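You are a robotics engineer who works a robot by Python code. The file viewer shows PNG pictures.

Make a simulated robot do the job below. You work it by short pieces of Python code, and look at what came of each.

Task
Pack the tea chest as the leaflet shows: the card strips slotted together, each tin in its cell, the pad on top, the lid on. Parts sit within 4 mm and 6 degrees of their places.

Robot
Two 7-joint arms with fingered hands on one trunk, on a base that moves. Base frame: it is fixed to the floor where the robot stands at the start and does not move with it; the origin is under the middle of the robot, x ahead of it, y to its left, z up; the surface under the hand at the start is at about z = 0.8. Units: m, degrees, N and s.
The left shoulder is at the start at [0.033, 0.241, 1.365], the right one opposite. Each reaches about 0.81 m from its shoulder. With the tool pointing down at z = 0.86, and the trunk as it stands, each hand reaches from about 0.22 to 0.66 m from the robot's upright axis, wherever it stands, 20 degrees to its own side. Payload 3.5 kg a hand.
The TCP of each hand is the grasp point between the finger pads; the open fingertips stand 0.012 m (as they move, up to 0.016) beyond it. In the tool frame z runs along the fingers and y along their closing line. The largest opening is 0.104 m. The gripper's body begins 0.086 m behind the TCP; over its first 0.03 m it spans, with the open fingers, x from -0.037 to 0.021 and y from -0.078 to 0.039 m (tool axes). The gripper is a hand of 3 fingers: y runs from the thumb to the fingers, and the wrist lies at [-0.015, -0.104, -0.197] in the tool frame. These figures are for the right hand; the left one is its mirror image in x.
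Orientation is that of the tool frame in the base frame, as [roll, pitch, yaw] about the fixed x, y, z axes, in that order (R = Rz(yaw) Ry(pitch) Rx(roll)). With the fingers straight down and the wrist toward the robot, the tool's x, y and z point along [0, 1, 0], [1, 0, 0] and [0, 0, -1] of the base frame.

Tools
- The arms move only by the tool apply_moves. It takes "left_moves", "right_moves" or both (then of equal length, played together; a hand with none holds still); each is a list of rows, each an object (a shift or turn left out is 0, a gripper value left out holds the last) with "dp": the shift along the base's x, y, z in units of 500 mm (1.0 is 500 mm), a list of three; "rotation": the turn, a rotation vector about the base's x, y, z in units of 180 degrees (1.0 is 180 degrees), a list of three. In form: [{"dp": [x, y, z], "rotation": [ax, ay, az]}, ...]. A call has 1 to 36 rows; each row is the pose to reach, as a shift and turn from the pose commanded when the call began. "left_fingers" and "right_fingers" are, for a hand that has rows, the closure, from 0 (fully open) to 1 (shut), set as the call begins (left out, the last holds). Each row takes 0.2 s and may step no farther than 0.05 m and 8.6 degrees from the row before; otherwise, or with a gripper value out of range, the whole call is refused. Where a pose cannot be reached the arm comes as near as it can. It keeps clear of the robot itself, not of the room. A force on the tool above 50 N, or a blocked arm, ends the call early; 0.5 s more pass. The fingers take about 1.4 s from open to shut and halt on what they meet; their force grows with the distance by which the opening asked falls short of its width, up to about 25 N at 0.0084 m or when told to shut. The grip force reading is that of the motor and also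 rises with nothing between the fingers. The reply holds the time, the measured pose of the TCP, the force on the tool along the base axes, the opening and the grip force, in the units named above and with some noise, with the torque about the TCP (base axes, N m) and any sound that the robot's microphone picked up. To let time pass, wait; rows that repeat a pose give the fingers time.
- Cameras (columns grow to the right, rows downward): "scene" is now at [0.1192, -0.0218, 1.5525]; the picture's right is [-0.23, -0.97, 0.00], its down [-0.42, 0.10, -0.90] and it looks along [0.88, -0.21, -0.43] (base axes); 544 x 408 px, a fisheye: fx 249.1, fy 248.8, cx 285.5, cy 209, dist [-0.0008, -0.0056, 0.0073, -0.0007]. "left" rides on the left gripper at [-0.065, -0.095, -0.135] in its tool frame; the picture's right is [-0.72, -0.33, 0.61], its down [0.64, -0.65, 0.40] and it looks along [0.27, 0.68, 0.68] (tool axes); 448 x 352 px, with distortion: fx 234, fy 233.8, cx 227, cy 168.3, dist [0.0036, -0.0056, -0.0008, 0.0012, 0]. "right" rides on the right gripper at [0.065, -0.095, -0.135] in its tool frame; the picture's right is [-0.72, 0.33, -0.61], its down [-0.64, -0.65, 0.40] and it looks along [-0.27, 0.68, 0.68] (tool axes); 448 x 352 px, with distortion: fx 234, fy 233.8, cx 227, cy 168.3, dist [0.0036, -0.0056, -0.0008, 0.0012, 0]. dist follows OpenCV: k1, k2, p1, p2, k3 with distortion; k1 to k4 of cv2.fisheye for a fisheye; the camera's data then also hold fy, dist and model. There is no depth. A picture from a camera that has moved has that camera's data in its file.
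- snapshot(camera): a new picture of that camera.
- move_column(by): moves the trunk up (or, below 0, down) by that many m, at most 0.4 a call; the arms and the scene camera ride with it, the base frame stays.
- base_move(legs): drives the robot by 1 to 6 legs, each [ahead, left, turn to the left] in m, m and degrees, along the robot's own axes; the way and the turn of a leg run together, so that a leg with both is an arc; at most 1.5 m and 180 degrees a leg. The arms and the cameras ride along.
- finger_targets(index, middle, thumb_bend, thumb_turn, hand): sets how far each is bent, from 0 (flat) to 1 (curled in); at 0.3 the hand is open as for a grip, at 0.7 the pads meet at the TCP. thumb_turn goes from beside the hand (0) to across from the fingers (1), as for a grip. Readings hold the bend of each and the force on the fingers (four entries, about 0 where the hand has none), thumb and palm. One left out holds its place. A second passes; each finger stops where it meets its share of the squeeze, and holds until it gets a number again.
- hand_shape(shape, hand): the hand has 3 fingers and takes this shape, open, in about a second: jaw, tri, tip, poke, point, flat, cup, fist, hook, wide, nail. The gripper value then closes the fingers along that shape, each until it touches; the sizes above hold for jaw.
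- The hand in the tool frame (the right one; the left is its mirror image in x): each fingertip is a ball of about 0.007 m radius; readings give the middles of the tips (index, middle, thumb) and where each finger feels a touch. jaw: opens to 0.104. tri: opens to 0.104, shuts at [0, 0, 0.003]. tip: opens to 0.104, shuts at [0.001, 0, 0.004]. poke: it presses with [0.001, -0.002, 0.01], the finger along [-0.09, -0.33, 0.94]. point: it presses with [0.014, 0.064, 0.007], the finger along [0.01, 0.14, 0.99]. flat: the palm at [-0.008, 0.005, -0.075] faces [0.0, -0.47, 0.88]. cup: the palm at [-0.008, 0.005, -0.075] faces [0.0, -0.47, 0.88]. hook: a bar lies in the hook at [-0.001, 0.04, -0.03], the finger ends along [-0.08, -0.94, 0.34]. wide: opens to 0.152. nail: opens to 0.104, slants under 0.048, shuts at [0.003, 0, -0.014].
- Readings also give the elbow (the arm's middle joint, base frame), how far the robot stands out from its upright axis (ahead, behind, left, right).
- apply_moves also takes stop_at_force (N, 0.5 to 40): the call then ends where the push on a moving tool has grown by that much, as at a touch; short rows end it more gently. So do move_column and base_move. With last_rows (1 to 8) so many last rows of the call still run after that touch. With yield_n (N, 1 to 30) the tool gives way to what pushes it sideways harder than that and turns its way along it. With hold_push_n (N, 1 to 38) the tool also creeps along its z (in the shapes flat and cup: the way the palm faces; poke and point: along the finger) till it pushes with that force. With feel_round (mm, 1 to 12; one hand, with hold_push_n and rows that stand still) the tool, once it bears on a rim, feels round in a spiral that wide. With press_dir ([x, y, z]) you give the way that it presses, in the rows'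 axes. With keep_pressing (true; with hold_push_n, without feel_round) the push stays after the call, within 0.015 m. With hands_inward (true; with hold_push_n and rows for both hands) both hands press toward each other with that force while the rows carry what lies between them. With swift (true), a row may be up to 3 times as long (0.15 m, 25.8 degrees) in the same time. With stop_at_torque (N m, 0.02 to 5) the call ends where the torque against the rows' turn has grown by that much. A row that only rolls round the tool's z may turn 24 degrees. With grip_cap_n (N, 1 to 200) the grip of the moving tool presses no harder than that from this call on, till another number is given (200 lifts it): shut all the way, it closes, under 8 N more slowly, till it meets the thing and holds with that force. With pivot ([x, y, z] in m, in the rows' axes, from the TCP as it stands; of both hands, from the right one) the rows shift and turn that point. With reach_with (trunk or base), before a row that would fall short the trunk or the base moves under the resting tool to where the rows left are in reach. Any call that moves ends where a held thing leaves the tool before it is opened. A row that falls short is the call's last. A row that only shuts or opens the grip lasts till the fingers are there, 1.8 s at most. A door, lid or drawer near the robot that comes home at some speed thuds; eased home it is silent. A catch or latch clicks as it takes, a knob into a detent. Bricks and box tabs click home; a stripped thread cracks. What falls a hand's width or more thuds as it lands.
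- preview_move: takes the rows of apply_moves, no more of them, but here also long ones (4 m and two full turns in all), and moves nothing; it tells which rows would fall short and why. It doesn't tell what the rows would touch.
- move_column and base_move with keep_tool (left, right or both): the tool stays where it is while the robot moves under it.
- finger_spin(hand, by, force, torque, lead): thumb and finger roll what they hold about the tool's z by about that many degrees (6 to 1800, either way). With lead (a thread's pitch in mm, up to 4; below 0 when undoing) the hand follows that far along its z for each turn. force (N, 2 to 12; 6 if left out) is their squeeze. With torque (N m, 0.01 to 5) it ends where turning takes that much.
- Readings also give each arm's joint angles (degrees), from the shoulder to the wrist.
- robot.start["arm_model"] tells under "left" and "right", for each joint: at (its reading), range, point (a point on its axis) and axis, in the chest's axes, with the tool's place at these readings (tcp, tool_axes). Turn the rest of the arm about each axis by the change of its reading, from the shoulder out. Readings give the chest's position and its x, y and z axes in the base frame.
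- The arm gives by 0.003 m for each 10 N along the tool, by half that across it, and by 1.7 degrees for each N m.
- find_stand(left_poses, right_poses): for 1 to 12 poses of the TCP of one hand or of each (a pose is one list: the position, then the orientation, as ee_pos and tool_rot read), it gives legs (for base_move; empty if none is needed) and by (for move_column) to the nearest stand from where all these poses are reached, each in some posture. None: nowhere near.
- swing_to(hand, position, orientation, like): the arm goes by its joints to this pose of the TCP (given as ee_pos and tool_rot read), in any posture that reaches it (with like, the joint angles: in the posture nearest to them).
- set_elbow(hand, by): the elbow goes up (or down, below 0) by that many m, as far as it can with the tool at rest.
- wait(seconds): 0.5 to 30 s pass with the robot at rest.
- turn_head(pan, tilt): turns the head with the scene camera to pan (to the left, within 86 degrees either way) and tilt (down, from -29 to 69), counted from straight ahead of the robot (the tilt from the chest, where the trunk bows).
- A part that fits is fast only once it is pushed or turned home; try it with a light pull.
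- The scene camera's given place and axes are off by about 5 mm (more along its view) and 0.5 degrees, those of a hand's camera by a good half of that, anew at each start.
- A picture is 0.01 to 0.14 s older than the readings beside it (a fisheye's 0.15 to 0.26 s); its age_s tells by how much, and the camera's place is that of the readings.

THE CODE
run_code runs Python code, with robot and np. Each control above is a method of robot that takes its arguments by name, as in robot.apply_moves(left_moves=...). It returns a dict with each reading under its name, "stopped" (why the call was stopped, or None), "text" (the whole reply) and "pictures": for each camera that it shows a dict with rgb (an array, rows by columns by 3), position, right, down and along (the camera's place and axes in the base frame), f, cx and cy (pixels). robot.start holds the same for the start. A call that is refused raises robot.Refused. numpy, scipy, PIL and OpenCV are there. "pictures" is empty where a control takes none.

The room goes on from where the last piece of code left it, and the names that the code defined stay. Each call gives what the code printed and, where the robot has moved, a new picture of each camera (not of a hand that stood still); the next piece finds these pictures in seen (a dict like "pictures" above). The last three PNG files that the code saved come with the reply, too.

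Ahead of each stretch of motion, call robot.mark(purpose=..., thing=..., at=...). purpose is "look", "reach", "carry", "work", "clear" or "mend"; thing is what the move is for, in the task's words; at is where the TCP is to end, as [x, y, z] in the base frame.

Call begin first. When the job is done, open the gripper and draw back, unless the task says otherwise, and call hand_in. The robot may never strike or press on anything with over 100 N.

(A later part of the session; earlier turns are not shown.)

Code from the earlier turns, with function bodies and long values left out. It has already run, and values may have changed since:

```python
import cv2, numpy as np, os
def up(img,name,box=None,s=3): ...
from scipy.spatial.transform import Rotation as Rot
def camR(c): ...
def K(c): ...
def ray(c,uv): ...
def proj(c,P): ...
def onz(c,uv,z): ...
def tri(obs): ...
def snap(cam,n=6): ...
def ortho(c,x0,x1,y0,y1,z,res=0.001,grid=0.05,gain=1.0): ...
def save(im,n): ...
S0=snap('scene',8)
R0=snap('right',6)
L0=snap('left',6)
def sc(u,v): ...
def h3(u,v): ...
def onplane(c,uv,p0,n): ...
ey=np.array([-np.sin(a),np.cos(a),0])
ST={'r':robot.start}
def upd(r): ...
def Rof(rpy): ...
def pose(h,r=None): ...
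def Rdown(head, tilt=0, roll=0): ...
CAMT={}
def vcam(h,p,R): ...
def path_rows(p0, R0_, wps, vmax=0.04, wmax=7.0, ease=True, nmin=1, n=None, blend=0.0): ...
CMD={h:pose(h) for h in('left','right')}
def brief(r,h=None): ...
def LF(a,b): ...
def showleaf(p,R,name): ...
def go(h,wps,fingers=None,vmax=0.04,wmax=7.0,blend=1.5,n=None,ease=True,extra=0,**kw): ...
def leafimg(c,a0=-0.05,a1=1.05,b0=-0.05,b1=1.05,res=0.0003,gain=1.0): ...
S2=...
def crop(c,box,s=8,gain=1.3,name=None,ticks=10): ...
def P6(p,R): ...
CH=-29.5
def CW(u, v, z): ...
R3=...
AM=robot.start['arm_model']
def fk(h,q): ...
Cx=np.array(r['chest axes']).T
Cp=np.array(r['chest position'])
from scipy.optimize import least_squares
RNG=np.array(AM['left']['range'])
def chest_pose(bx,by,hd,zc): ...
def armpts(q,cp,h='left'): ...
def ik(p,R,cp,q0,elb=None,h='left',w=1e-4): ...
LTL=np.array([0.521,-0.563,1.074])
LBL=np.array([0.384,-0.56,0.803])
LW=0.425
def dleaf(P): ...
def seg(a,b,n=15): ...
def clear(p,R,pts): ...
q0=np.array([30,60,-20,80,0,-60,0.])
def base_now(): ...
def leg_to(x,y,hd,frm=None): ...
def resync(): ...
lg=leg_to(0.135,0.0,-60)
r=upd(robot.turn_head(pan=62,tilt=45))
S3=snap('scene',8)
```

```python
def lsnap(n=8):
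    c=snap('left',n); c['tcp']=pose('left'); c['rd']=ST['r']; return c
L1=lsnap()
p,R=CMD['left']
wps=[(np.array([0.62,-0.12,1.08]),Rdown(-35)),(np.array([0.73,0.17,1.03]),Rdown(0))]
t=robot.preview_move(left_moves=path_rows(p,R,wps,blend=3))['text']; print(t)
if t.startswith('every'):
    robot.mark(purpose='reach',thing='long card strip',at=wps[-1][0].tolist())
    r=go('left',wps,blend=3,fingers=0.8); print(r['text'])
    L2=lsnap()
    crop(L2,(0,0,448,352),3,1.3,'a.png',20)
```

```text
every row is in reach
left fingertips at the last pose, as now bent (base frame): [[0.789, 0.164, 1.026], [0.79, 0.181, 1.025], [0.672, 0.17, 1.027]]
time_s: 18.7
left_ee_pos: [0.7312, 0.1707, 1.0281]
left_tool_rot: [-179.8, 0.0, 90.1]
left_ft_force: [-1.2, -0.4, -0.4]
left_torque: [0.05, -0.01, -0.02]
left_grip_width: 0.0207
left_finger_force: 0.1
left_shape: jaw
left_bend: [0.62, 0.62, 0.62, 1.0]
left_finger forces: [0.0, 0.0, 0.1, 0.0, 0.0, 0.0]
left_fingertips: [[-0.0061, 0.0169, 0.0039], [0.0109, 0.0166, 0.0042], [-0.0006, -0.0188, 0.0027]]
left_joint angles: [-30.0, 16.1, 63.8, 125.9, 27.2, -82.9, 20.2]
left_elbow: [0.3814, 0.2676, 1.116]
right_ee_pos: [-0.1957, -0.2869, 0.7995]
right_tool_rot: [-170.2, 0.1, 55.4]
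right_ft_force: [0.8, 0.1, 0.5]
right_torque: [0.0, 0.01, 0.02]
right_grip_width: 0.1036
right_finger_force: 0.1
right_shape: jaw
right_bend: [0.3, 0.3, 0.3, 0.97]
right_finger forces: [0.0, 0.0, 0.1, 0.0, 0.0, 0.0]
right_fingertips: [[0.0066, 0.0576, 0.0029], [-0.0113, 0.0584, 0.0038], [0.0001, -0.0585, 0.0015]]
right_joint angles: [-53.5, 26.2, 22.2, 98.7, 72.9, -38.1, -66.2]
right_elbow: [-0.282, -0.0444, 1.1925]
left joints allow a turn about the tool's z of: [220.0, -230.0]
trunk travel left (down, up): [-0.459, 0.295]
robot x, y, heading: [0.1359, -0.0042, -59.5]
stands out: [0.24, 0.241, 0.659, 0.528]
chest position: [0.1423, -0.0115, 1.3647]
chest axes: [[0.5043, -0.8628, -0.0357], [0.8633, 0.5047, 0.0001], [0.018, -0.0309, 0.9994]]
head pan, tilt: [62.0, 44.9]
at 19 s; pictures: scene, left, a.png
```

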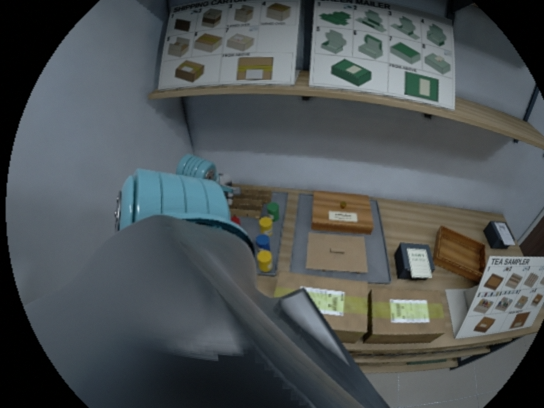

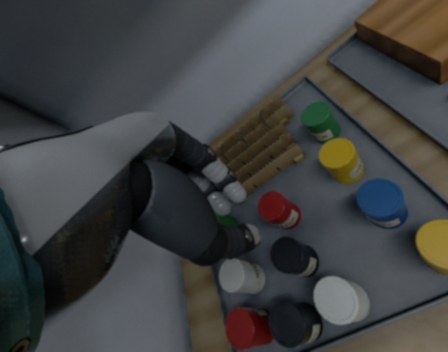

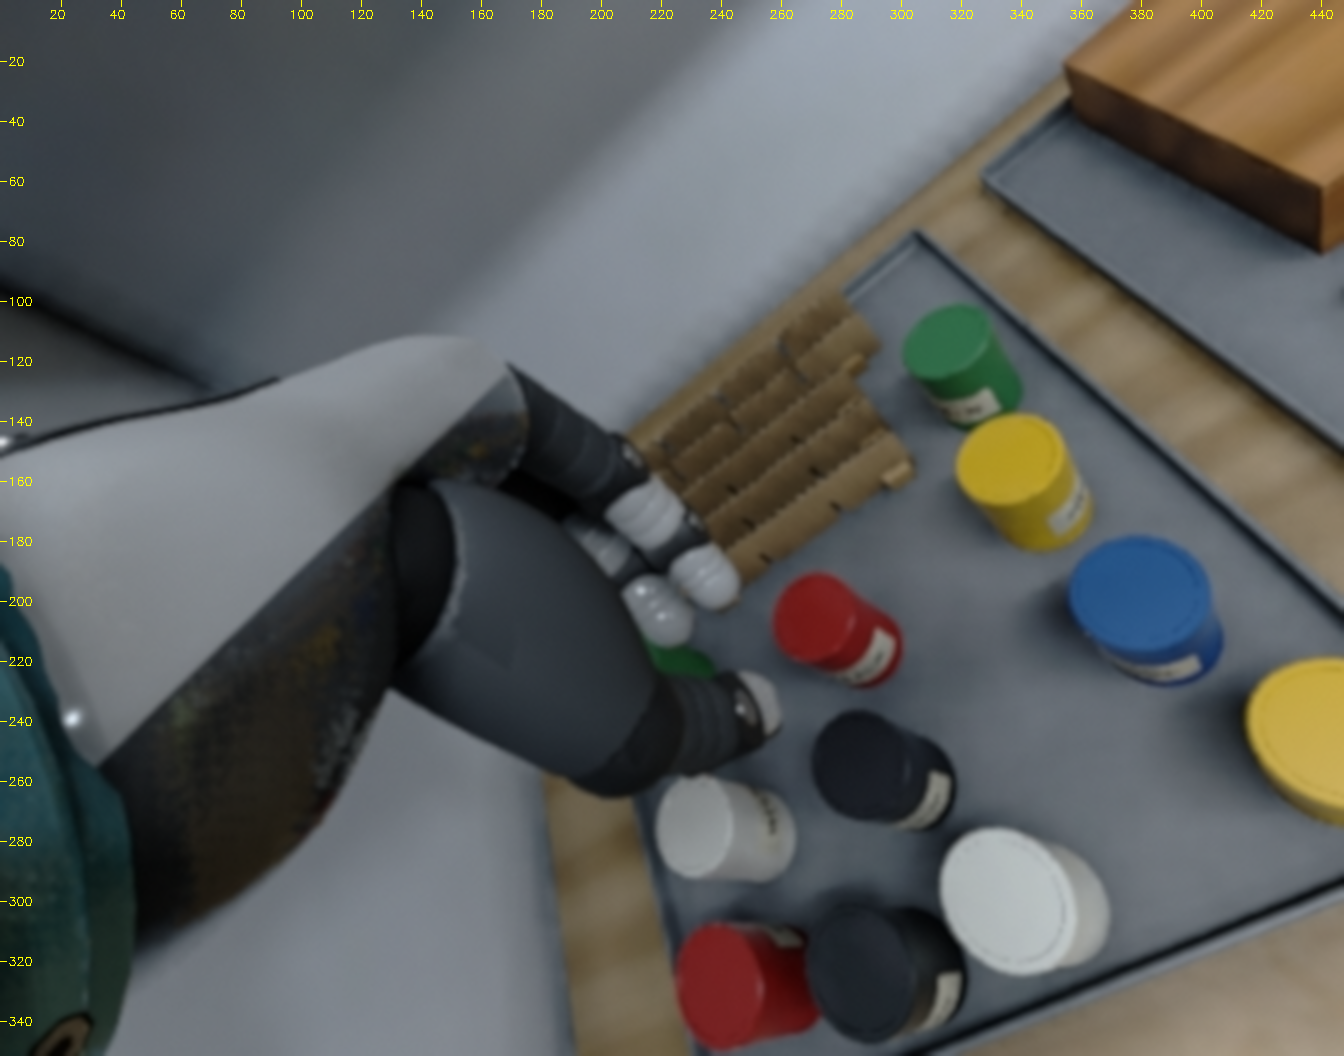

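```python
S4=snap('scene',8)
p,R=CMD['left']
wps=[(np.array([0.90,0.20,0.925]),Rdown(-4.5))]
t=robot.preview_move(left_moves=path_rows(p,R,wps))['text']; print(t)
if t.startswith('every'):
    robot.mark(purpose='reach',thing='long card strip',at=wps[-1][0].tolist())
    r=go('left',wps,fingers=0.86); brief(r,'left')
    L3=lsnap()
    r=upd(robot.move_column(by=-0.19,keep_tool='left')); print(r['text']); resync()
    L4=lsnap()
    crop(L4,(150,40,400,300),5,1.5,'a.png',10)
```

```text
every row is in reach
left fingertips at the last pose, as now bent (base frame): [[0.917, 0.193, 0.92], [0.919, 0.21, 0.92], [0.883, 0.202, 0.921]]
left p [0.9008, 0.2011, 0.9246] rot [-179.8, -0.2, 85.4] F [-0.4, 0.1, -0.2] T [-0.01, -0.01, 0.0] w 0.0146 gf 0.0 elb [0.5215, 0.2289, 1.1442] q [-12.0, 39.1, 52.6, 65.6, 34.3, -53.2, -0.2]
t 20.7 base [0.1359, -0.0042, -59.5] chest [0.1424, -0.0113, 1.3647] stopped None
time_s: 24.2
left_ee_pos: [0.9005, 0.1998, 0.9255]
left_tool_rot: [-179.9, 0.0, 85.6]
left_ft_force: [-0.7, 0.7, 0.5]
left_torque: [0.01, 0.0, 0.01]
left_grip_width: 0.0146
left_finger_force: 0.1
left_shape: jaw
left_bend: [0.65, 0.65, 0.64, 1.0]
left_finger forces: [0.0, 0.1, 0.1, 0.1, 0.0, 0.0]
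left_fingertips: [[-0.0056, 0.0143, 0.0034], [0.0108, 0.0143, 0.004], [-0.0006, -0.0146, 0.0032]]
left_joint angles: [-21.5, 47.2, 74.2, 89.4, 43.8, -81.1, 6.1]
left_elbow: [0.5436, 0.2517, 1.0106]
right_ee_pos: [-0.196, -0.2869, 0.6093]
right_tool_rot: [-170.2, 0.1, 55.4]
right_ft_force: [0.4, 0.1, -0.6]
right_torque: [0.01, 0.03, -0.01]
right_grip_width: 0.1036
right_finger_force: 0.0
right_shape: jaw
right_bend: [0.3, 0.3, 0.3, 0.97]
right_finger forces: [0.0, 0.0, 0.0, 0.1, 0.0, 0.1]
right_fingertips: [[0.0066, 0.0576, 0.0029], [-0.0113, 0.0584, 0.0038], [0.0001, -0.0585, 0.0015]]
right_joint angles: [-54.9, 30.3, 18.5, 98.0, 84.4, -28.8, -73.8]
right_elbow: [-0.2852, -0.0786, 1.0344]
trunk travel left (down, up): [-0.269, 0.485]
robot x, y, heading: [0.1359, -0.0042, -59.5]
stands out: [0.253, 0.24, 0.818, 0.528]
chest position: [0.1621, -0.0474, 1.1764]
chest axes: [[0.4988, -0.8533, -0.1521], [0.8633, 0.5046, 0.0], [0.0767, -0.1313, 0.9884]]
head pan, tilt: [62.0, 44.9]
at 24 s; pictures: scene, right, left, a.png
```

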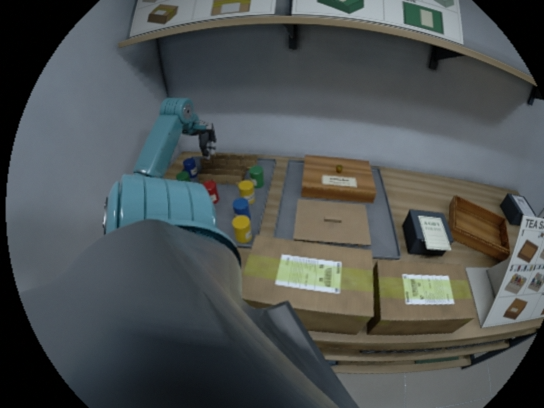

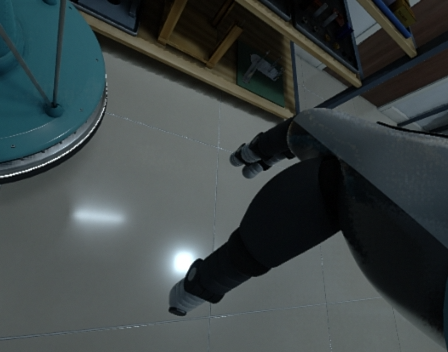

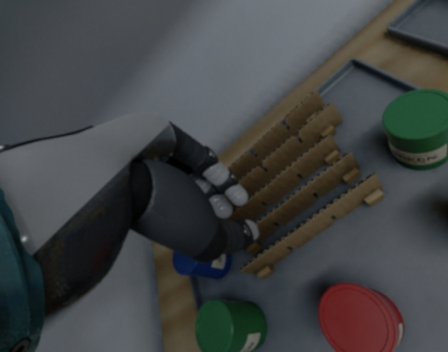

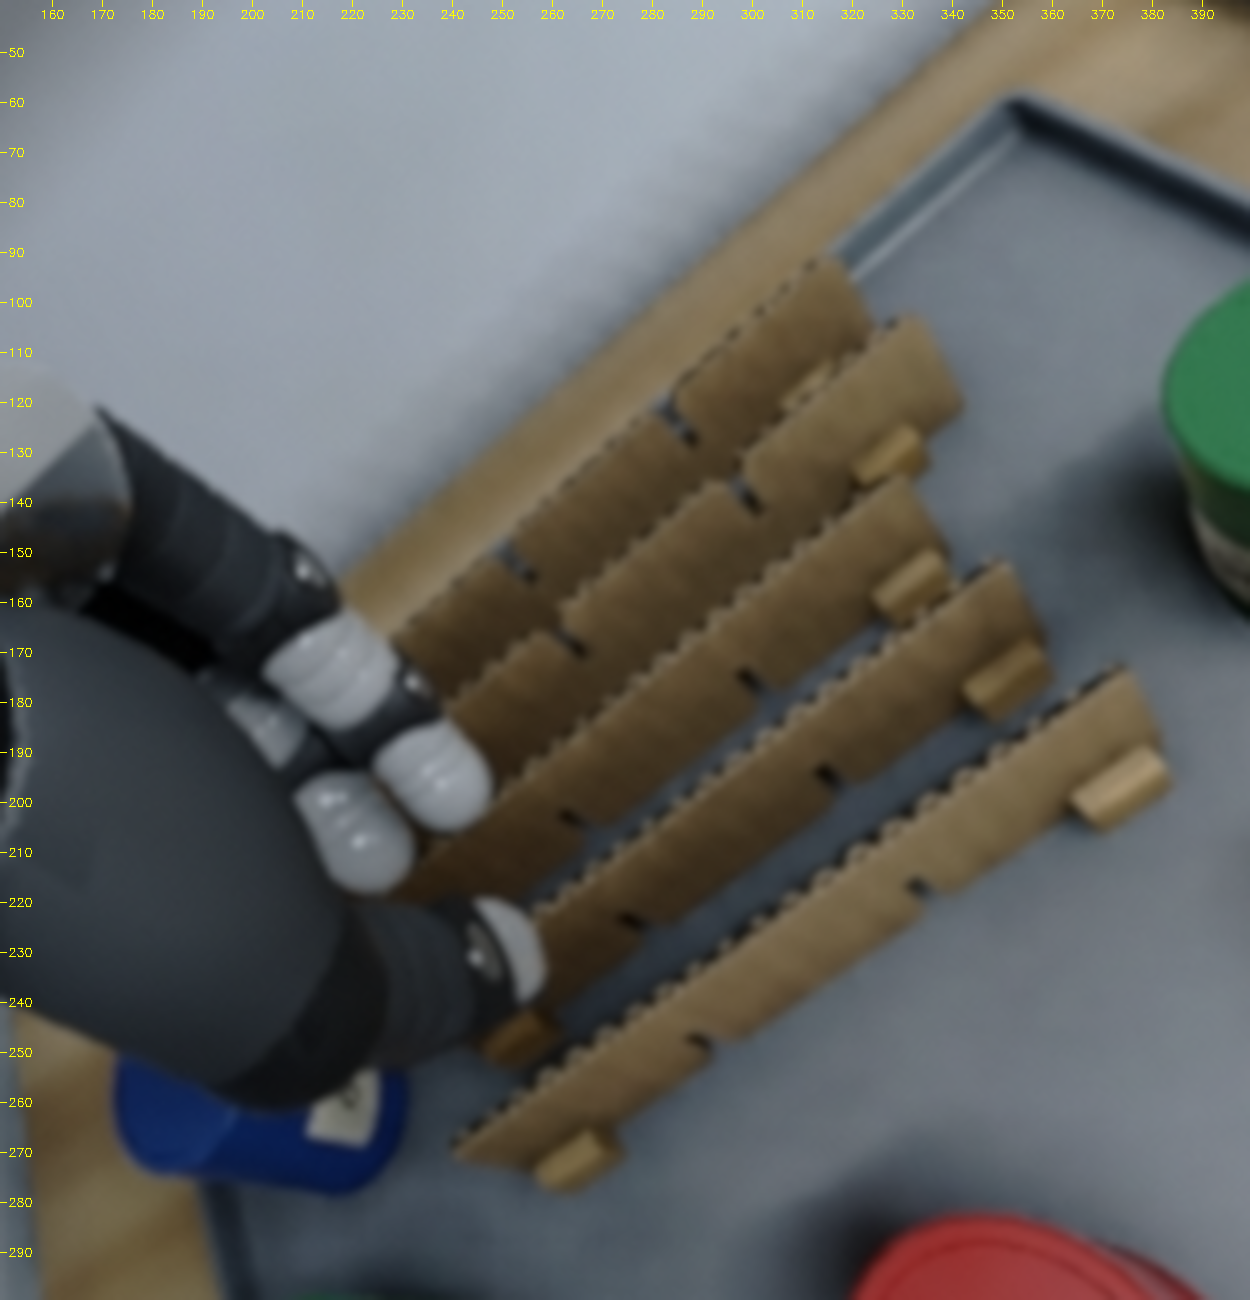

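```python
def base_now():
    r=ST['r']; ax=np.array(r['chest axes'][0]); hd=np.degrees(np.arctan2(ax[1],ax[0])); off=-0.354*ax[2]
    c=np.array(r['chest position']); return np.array([c[0]-off*np.cos(np.radians(hd)),c[1]-off*np.sin(np.radians(hd)),hd])
print(base_now())
S5=snap('scene',8)
L0['tcp']=pose('left',robot.start)
for c in (L0,L1,L2,L3,L4):
    p,R=c['tcp']; print(R.inv().apply(c['position']-p),np.degrees(Rot.from_matrix(R.inv().as_matrix()@camR(c)@CAMT['left'][1].T).as_rotvec()))
for i in range(3):
    c=robot.snapshot(camera='left')['pictures']['left']; print(c['position'],c['along'],c['age_s'])
print(np.std(c['rgb'].astype(float)-L4['flt']))
crop(L2,(200,0,448,352),5,1.4,'a.png',10)
crop(L4,(280,0,448,220),7,1.4,'b.png',10)
crop(L1,(110,0,448,352),4,1.2,'c.png',10)
```

```text
[  0.1349  -0.0009 -59.6914]
[-0.0649 -0.0925 -0.1322] [ 0. -0. -0.]
[-0.064  -0.0937 -0.1352] [ 0.1306 -0.0455 -0.0637]
[-0.0656 -0.0953 -0.1355] [-0.0305 -0.0872  0.0526]
[-0.0653 -0.0941 -0.1357] [ 0.2392 -0.1795  0.0437]
[-0.0642 -0.0947 -0.1338] [ 0.0402 -0.1821  0.168 ]
[0.8014 0.143  1.0595] [ 0.7013  0.2138 -0.6801] 0.039
[0.8014 0.143  1.0595] [ 0.7013  0.2138 -0.6801] 0.039
[0.8014 0.143  1.0595] [ 0.7013  0.2138 -0.6801] 0.039
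1.0306375021115064
at 24 s; pictures: a.png, b.png, c.png
```

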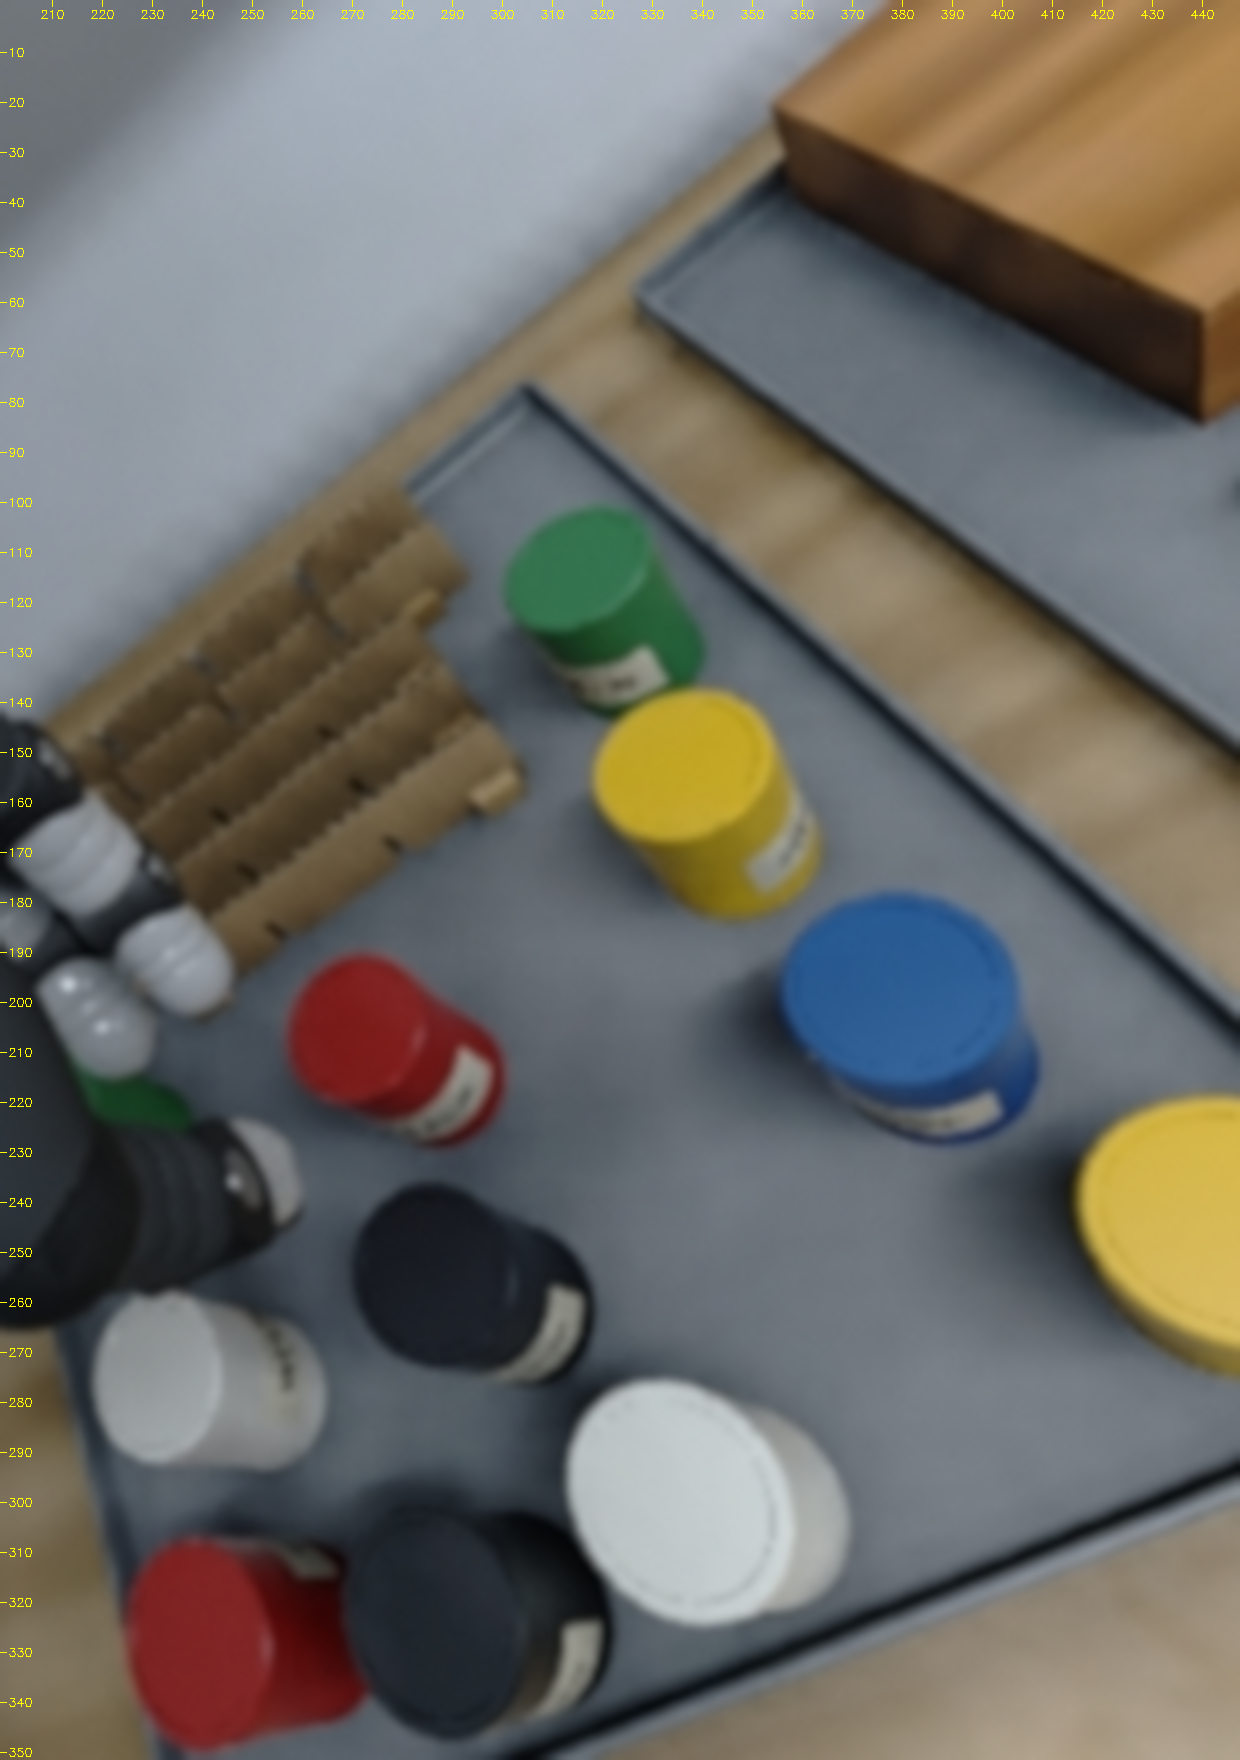

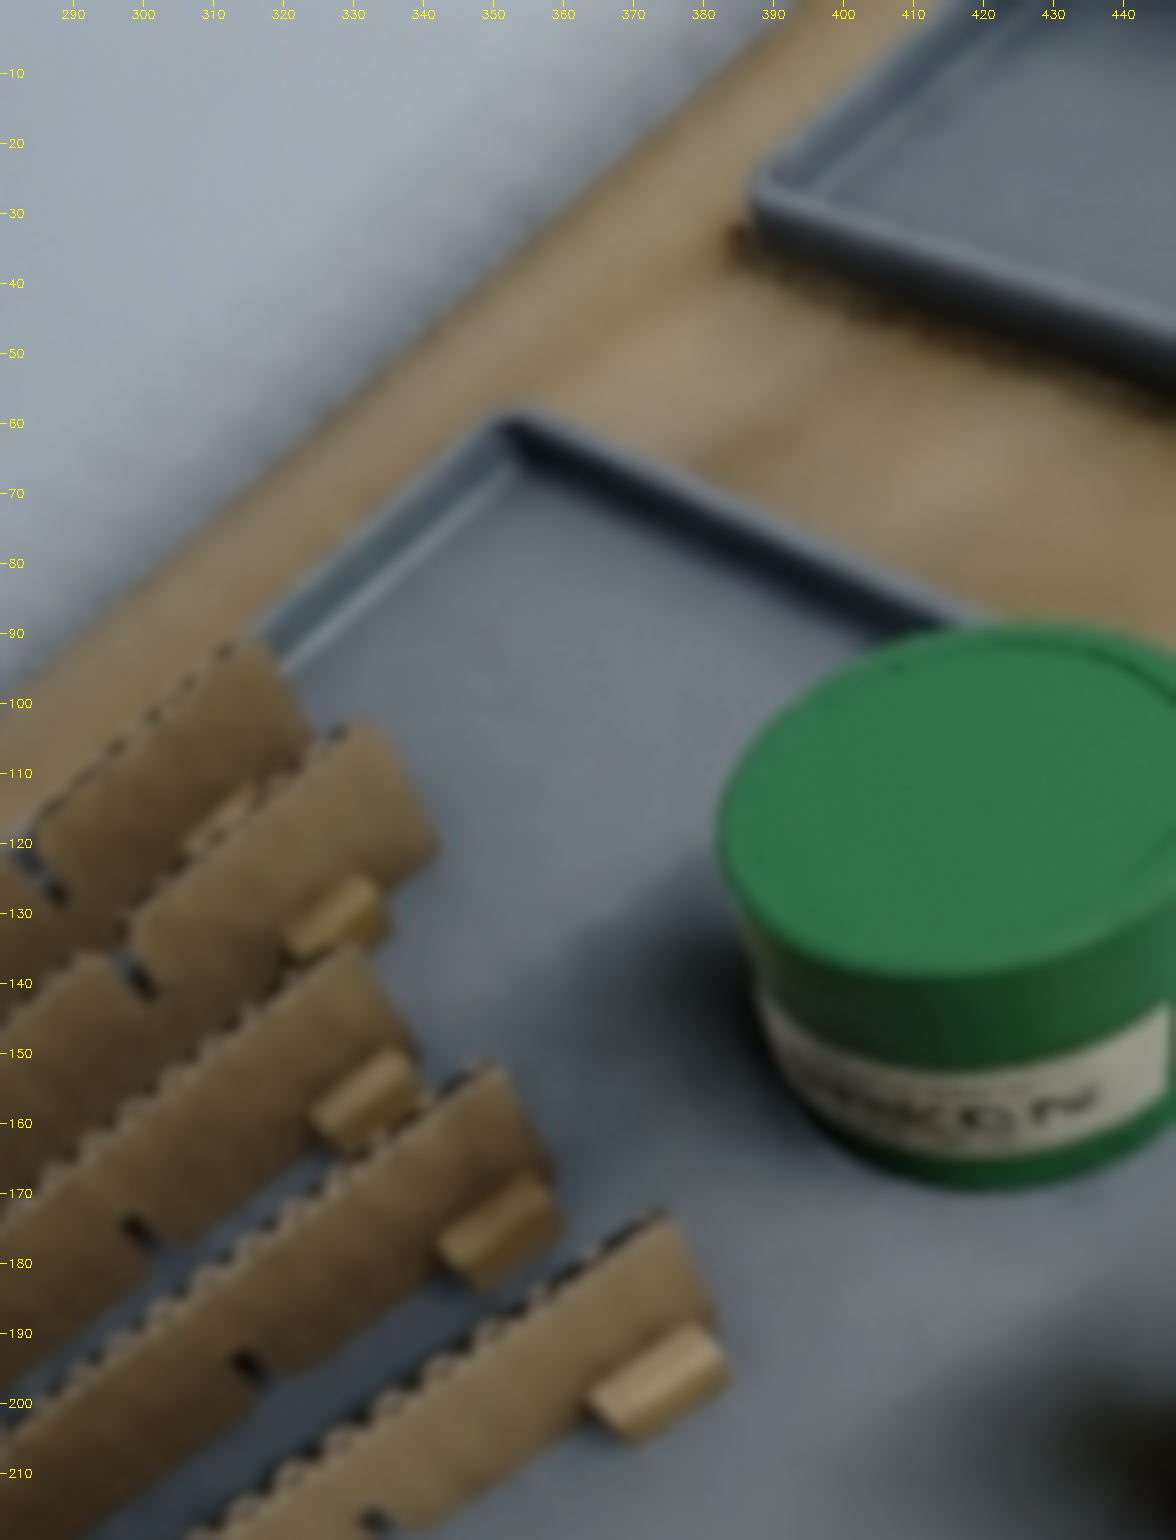

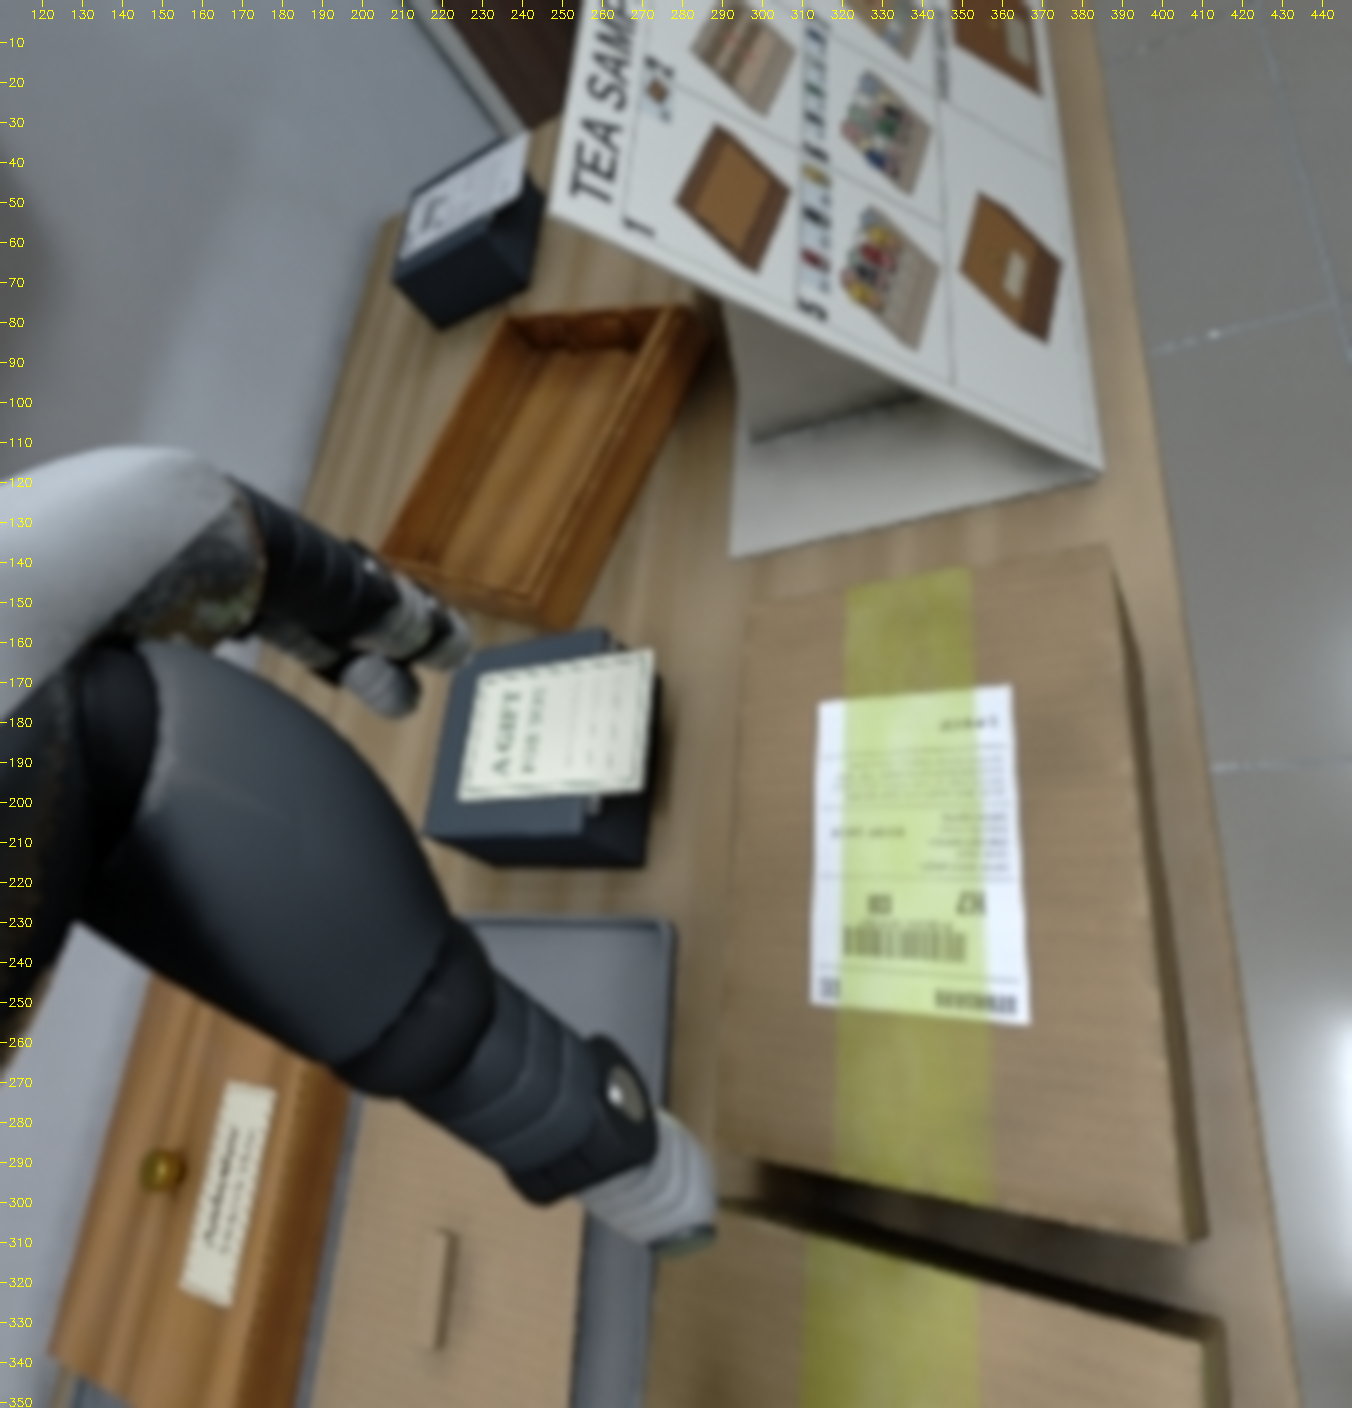

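```python
def cp_(o,s,u,v): return np.array([o[0]+u/s-0.5,o[1]+v/s-0.5])
l2=dict(green1=(578,568),yellow1=(684,765),blue1=(900,990),red1=(357,1030),black1=(432,1277),white1=(680,1502),white2=(158,1377),black2=(435,1622),red2=(200,1643))
s2=dict(blue2=(163,375),green2=(178,488),red1=(397,470),black1=(395,608),white1=(465,705),green1=(628,220),yellow1=(624,350),blue1=(660,480),yellow2=(728,592))
l0=dict(green1=(610,178),yellow1=(652,305),blue1=(750,427),yellow2=(888,511),red1=(425,527),black1=(467,668),white1=(585,749),black2=(440,858),red2=(288,935),white2=(258,790))
TIN={}
for k in ['red1','red2','green1','green2','white1','white2','blue1','blue2','yellow1','yellow2','black1','black2']:
    obs=[]
    if k in l2: obs.append((L2,cp_((200,0),5,*l2[k])))
    if k in l0: obs.append((L0,cp_((170,60),7,*l0[k])))
    if k in s2: obs.append((S2,cp_((80,195),9,*s2[k])))
    if len(obs)>1: p,res=tri(obs); print(k,p,res)
    TIN[k]=onz(obs[0][0],obs[0][1],0.868)[0][:2]
print(TIN)
def corr(c,d):
    c=dict(c); M=camR(c); c['position']=c['position']+M@np.array(d[:3]); M=M@Rot.from_rotvec(d[3:6]).as_matrix()
    c['right'],c['down'],c['along']=M.T; return c
def circle(cx,cy,z,r,n=48,a0=0,a1=360):
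    a=np.radians(np.linspace(a0,a1,n,endpoint=(a1-a0)!=360)); 
    return np.stack([cx+r*np.cos(a),cy+r*np.sin(a),np.full(n,z)],1),np.stack([-np.sin(a),np.cos(a),np.zeros(n)],1)
def line(a,b,n=12,m=0.08):
    a=np.array(a,float);b=np.array(b,float); t=np.linspace(m,1-m,n)[:,None]
    return a+(b-a)*t,np.tile((b-a)/np.linalg.norm(b-a),(n,1))
from scipy.ndimage import map_coordinates,gaussian_filter1d
def edges(c,P,T,rad=2.0,thr=2.0,sign=None,along=1.0):
    uv=proj(c,P); t=proj(c,P+T*1e-4)-uv; t/=np.linalg.norm(t,axis=1,keepdims=True); nrm=np.stack([-t[:,1],t[:,0]],1)
    s=np.arange(-rad-1,rad+1.01,0.2); im=c['flt']; H,W=im.shape[:2]
    ok=np.isfinite(uv).all(1)&(uv[:,0]>3)&(uv[:,0]<W-4)&(uv[:,1]>3)&(uv[:,1]<H-4)
    uv=np.nan_to_num(uv); nrm=np.nan_to_num(nrm); t=np.nan_to_num(t)
    if 'spl' not in c:
        from scipy.ndimage import spline_filter
        c['spl']=[spline_filter(im[:,:,k].astype(float),3) for k in range(3)]
    prof=0
    for o in (-along,0,along):
        Q=uv[:,None,:]+nrm[:,None,:]*s[None,:,None]+t[:,None,:]*o
        prof=prof+np.stack([map_coordinates(c['spl'][k],[Q[...,1],Q[...,0]],order=3,mode='nearest',prefilter=False) for k in range(3)],-1)/3
    g=gaussian_filter1d(prof,1.5,axis=1,order=1)/0.2
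    G=np.linalg.norm(g,axis=2)/np.sqrt(3)
    if sign is not None: G=G*(np.sign(g.sum(2))*np.array(sign).reshape(-1,1)>=0)
    pk=(G[:,1:-1]>=G[:,:-2])&(G[:,1:-1]>G[:,2:])&(np.abs(s[1:-1])<=rad)
    sc_=np.where(pk,G[:,1:-1]*np.exp(-0.5*(s[1:-1]/rad)**2),0); i=sc_.argmax(1)+1; j=np.arange(len(i))
    a,b,d=G[j,i-1],G[j,i],G[j,i+1]; off=s[i]+0.2*0.5*(a-d)/np.where(np.abs(a-2*b+d)>1e-9,a-2*b+d,-1e-9)
    ok&=(sc_.max(1)>0)&(b>thr)
    if 'mask' in c: ok&=c['mask'][np.clip(uv[:,1].round().astype(int),0,H-1),np.clip(uv[:,0].round().astype(int),0,W-1)]==0
    return uv+nrm*np.where(ok,off,0)[:,None],nrm,ok,b
def prep(c):
    from scipy.ndimage import spline_filter
    c['spl']=[spline_filter(c['flt'][:,:,k].astype(float),3) for k in range(3)]; return c
def polymask(c,polys):
    m=np.zeros(c['rgb'].shape[:2],np.uint8)
    for p in polys: cv2.fillPoly(m,[np.array(p,np.int32)],1)
    c['mask']=m; return c
HM_open=[[(0,145),(100,120),(150,106),(175,115),(210,135),(232,160),(225,172),(205,185),(225,222),(272,258),(293,295),(290,315),(265,315),(130,240),(50,325),(40,352),(0,352)]]
HM_shut=[[(0,145),(100,120),(150,106),(175,117),(215,143),(250,190),(250,205),(238,214),(260,220),(263,242),(235,262),(205,270),(130,240),(50,325),(40,352),(0,352)]]
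for c in (L0,L1): polymask(prep(c),HM_open)
for c in (L2,L3,L4): polymask(prep(c),HM_shut)
for c in (S0,S2,S4,S5,R0): prep(c)
def overlay(c,curves,box,s=5,gain=1.4,name=None,pts=None,col=(255,0,0)):
    im=crop(c,box,s,gain)
    for P in curves:
        q=(proj(c,P)-np.array(box[:2])+0.5)*s
        if np.isfinite(q).all(): cv2.polylines(im,[(q*16).astype(np.int32)],False,col,1,cv2.LINE_AA,4)
    if pts is not None:
        for q in (np.array(pts).reshape(-1,2)-np.array(box[:2])+0.5)*s: cv2.circle(im,(int(q[0]*16),int(q[1]*16)),24,(0,255,0),-1,cv2.LINE_AA,4)
    if name: save(im,name)
    return im
cur=[circle(*TIN[k],0.868,0.0225)[0] for k in TIN]
overlay(L2,cur,(200,80,448,352),4,name='a.png'); overlay(L4,cur,(150,60,448,352),4,name='b.png'); overlay(L0,cur,(170,60,340,230),6,name='c.png')
```

```text
red1 [0.815  0.1868 0.8676] [array([-0.1, -0.2]), array([ 0.3, -0.4]), array([-0.3,  0.3])]
red2 [0.7015 0.307  0.8669] [array([-0.4,  0.1]), array([ 0.2, -0.1])]
green1 [0.8951 0.0514 0.8681] [array([-0.5,  0.5]), array([-0.1, -0.6]), array([0.2, 0.2])]
white1 [0.6765 0.1786 0.8706] [array([-0.4,  0. ]), array([ 0., -1.]), array([-0.1,  0.6])]
white2 [0.7643 0.293  0.8696] [array([-1.7,  0.5]), array([ 0.9, -0.2])]
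blue1 [0.7387 0.0744 0.8685] [array([-0.6, -0.4]), array([ 0.1, -1.1]), array([-0.2,  0.8])]
yellow1 [0.817  0.0715 0.8697] [array([-0.5, -0.1]), array([ 0.2, -0.6]), array([-0.1,  0.3])]
yellow2 [0.6788 0.0628 0.8603] [array([-0.4, -0.5]), array([0.1, 0.3])]
black1 [0.7447 0.202  0.8658] [array([ 1.2, -0.8]), array([-0.2, -0.3]), array([-0.4,  0.4])]
black2 [0.6797 0.2414 0.8704] [array([ 0.1, -0.1]), array([-0.1,  0. ])]
{'red1': array([0.8143, 0.1867]), 'red2': array([0.7012, 0.3056]), 'green1': array([0.8954, 0.0504]), 'green2': array([0.8685, 0.2962]), 'white1': array([0.6767, 0.1789]), 'white2': array([0.7641, 0.291 ]), 'blue1': array([0.7382, 0.0742]), 'blue2': array([0.9451, 0.2991]), 'yellow1': array([0.8174, 0.0709]), 'yellow2': array([0.6704, 0.0634]), 'black1': array([0.7439, 0.2032]), 'black2': array([0.68  , 0.2427])}
at 24 s; pictures: a.png, b.png, c.png
```

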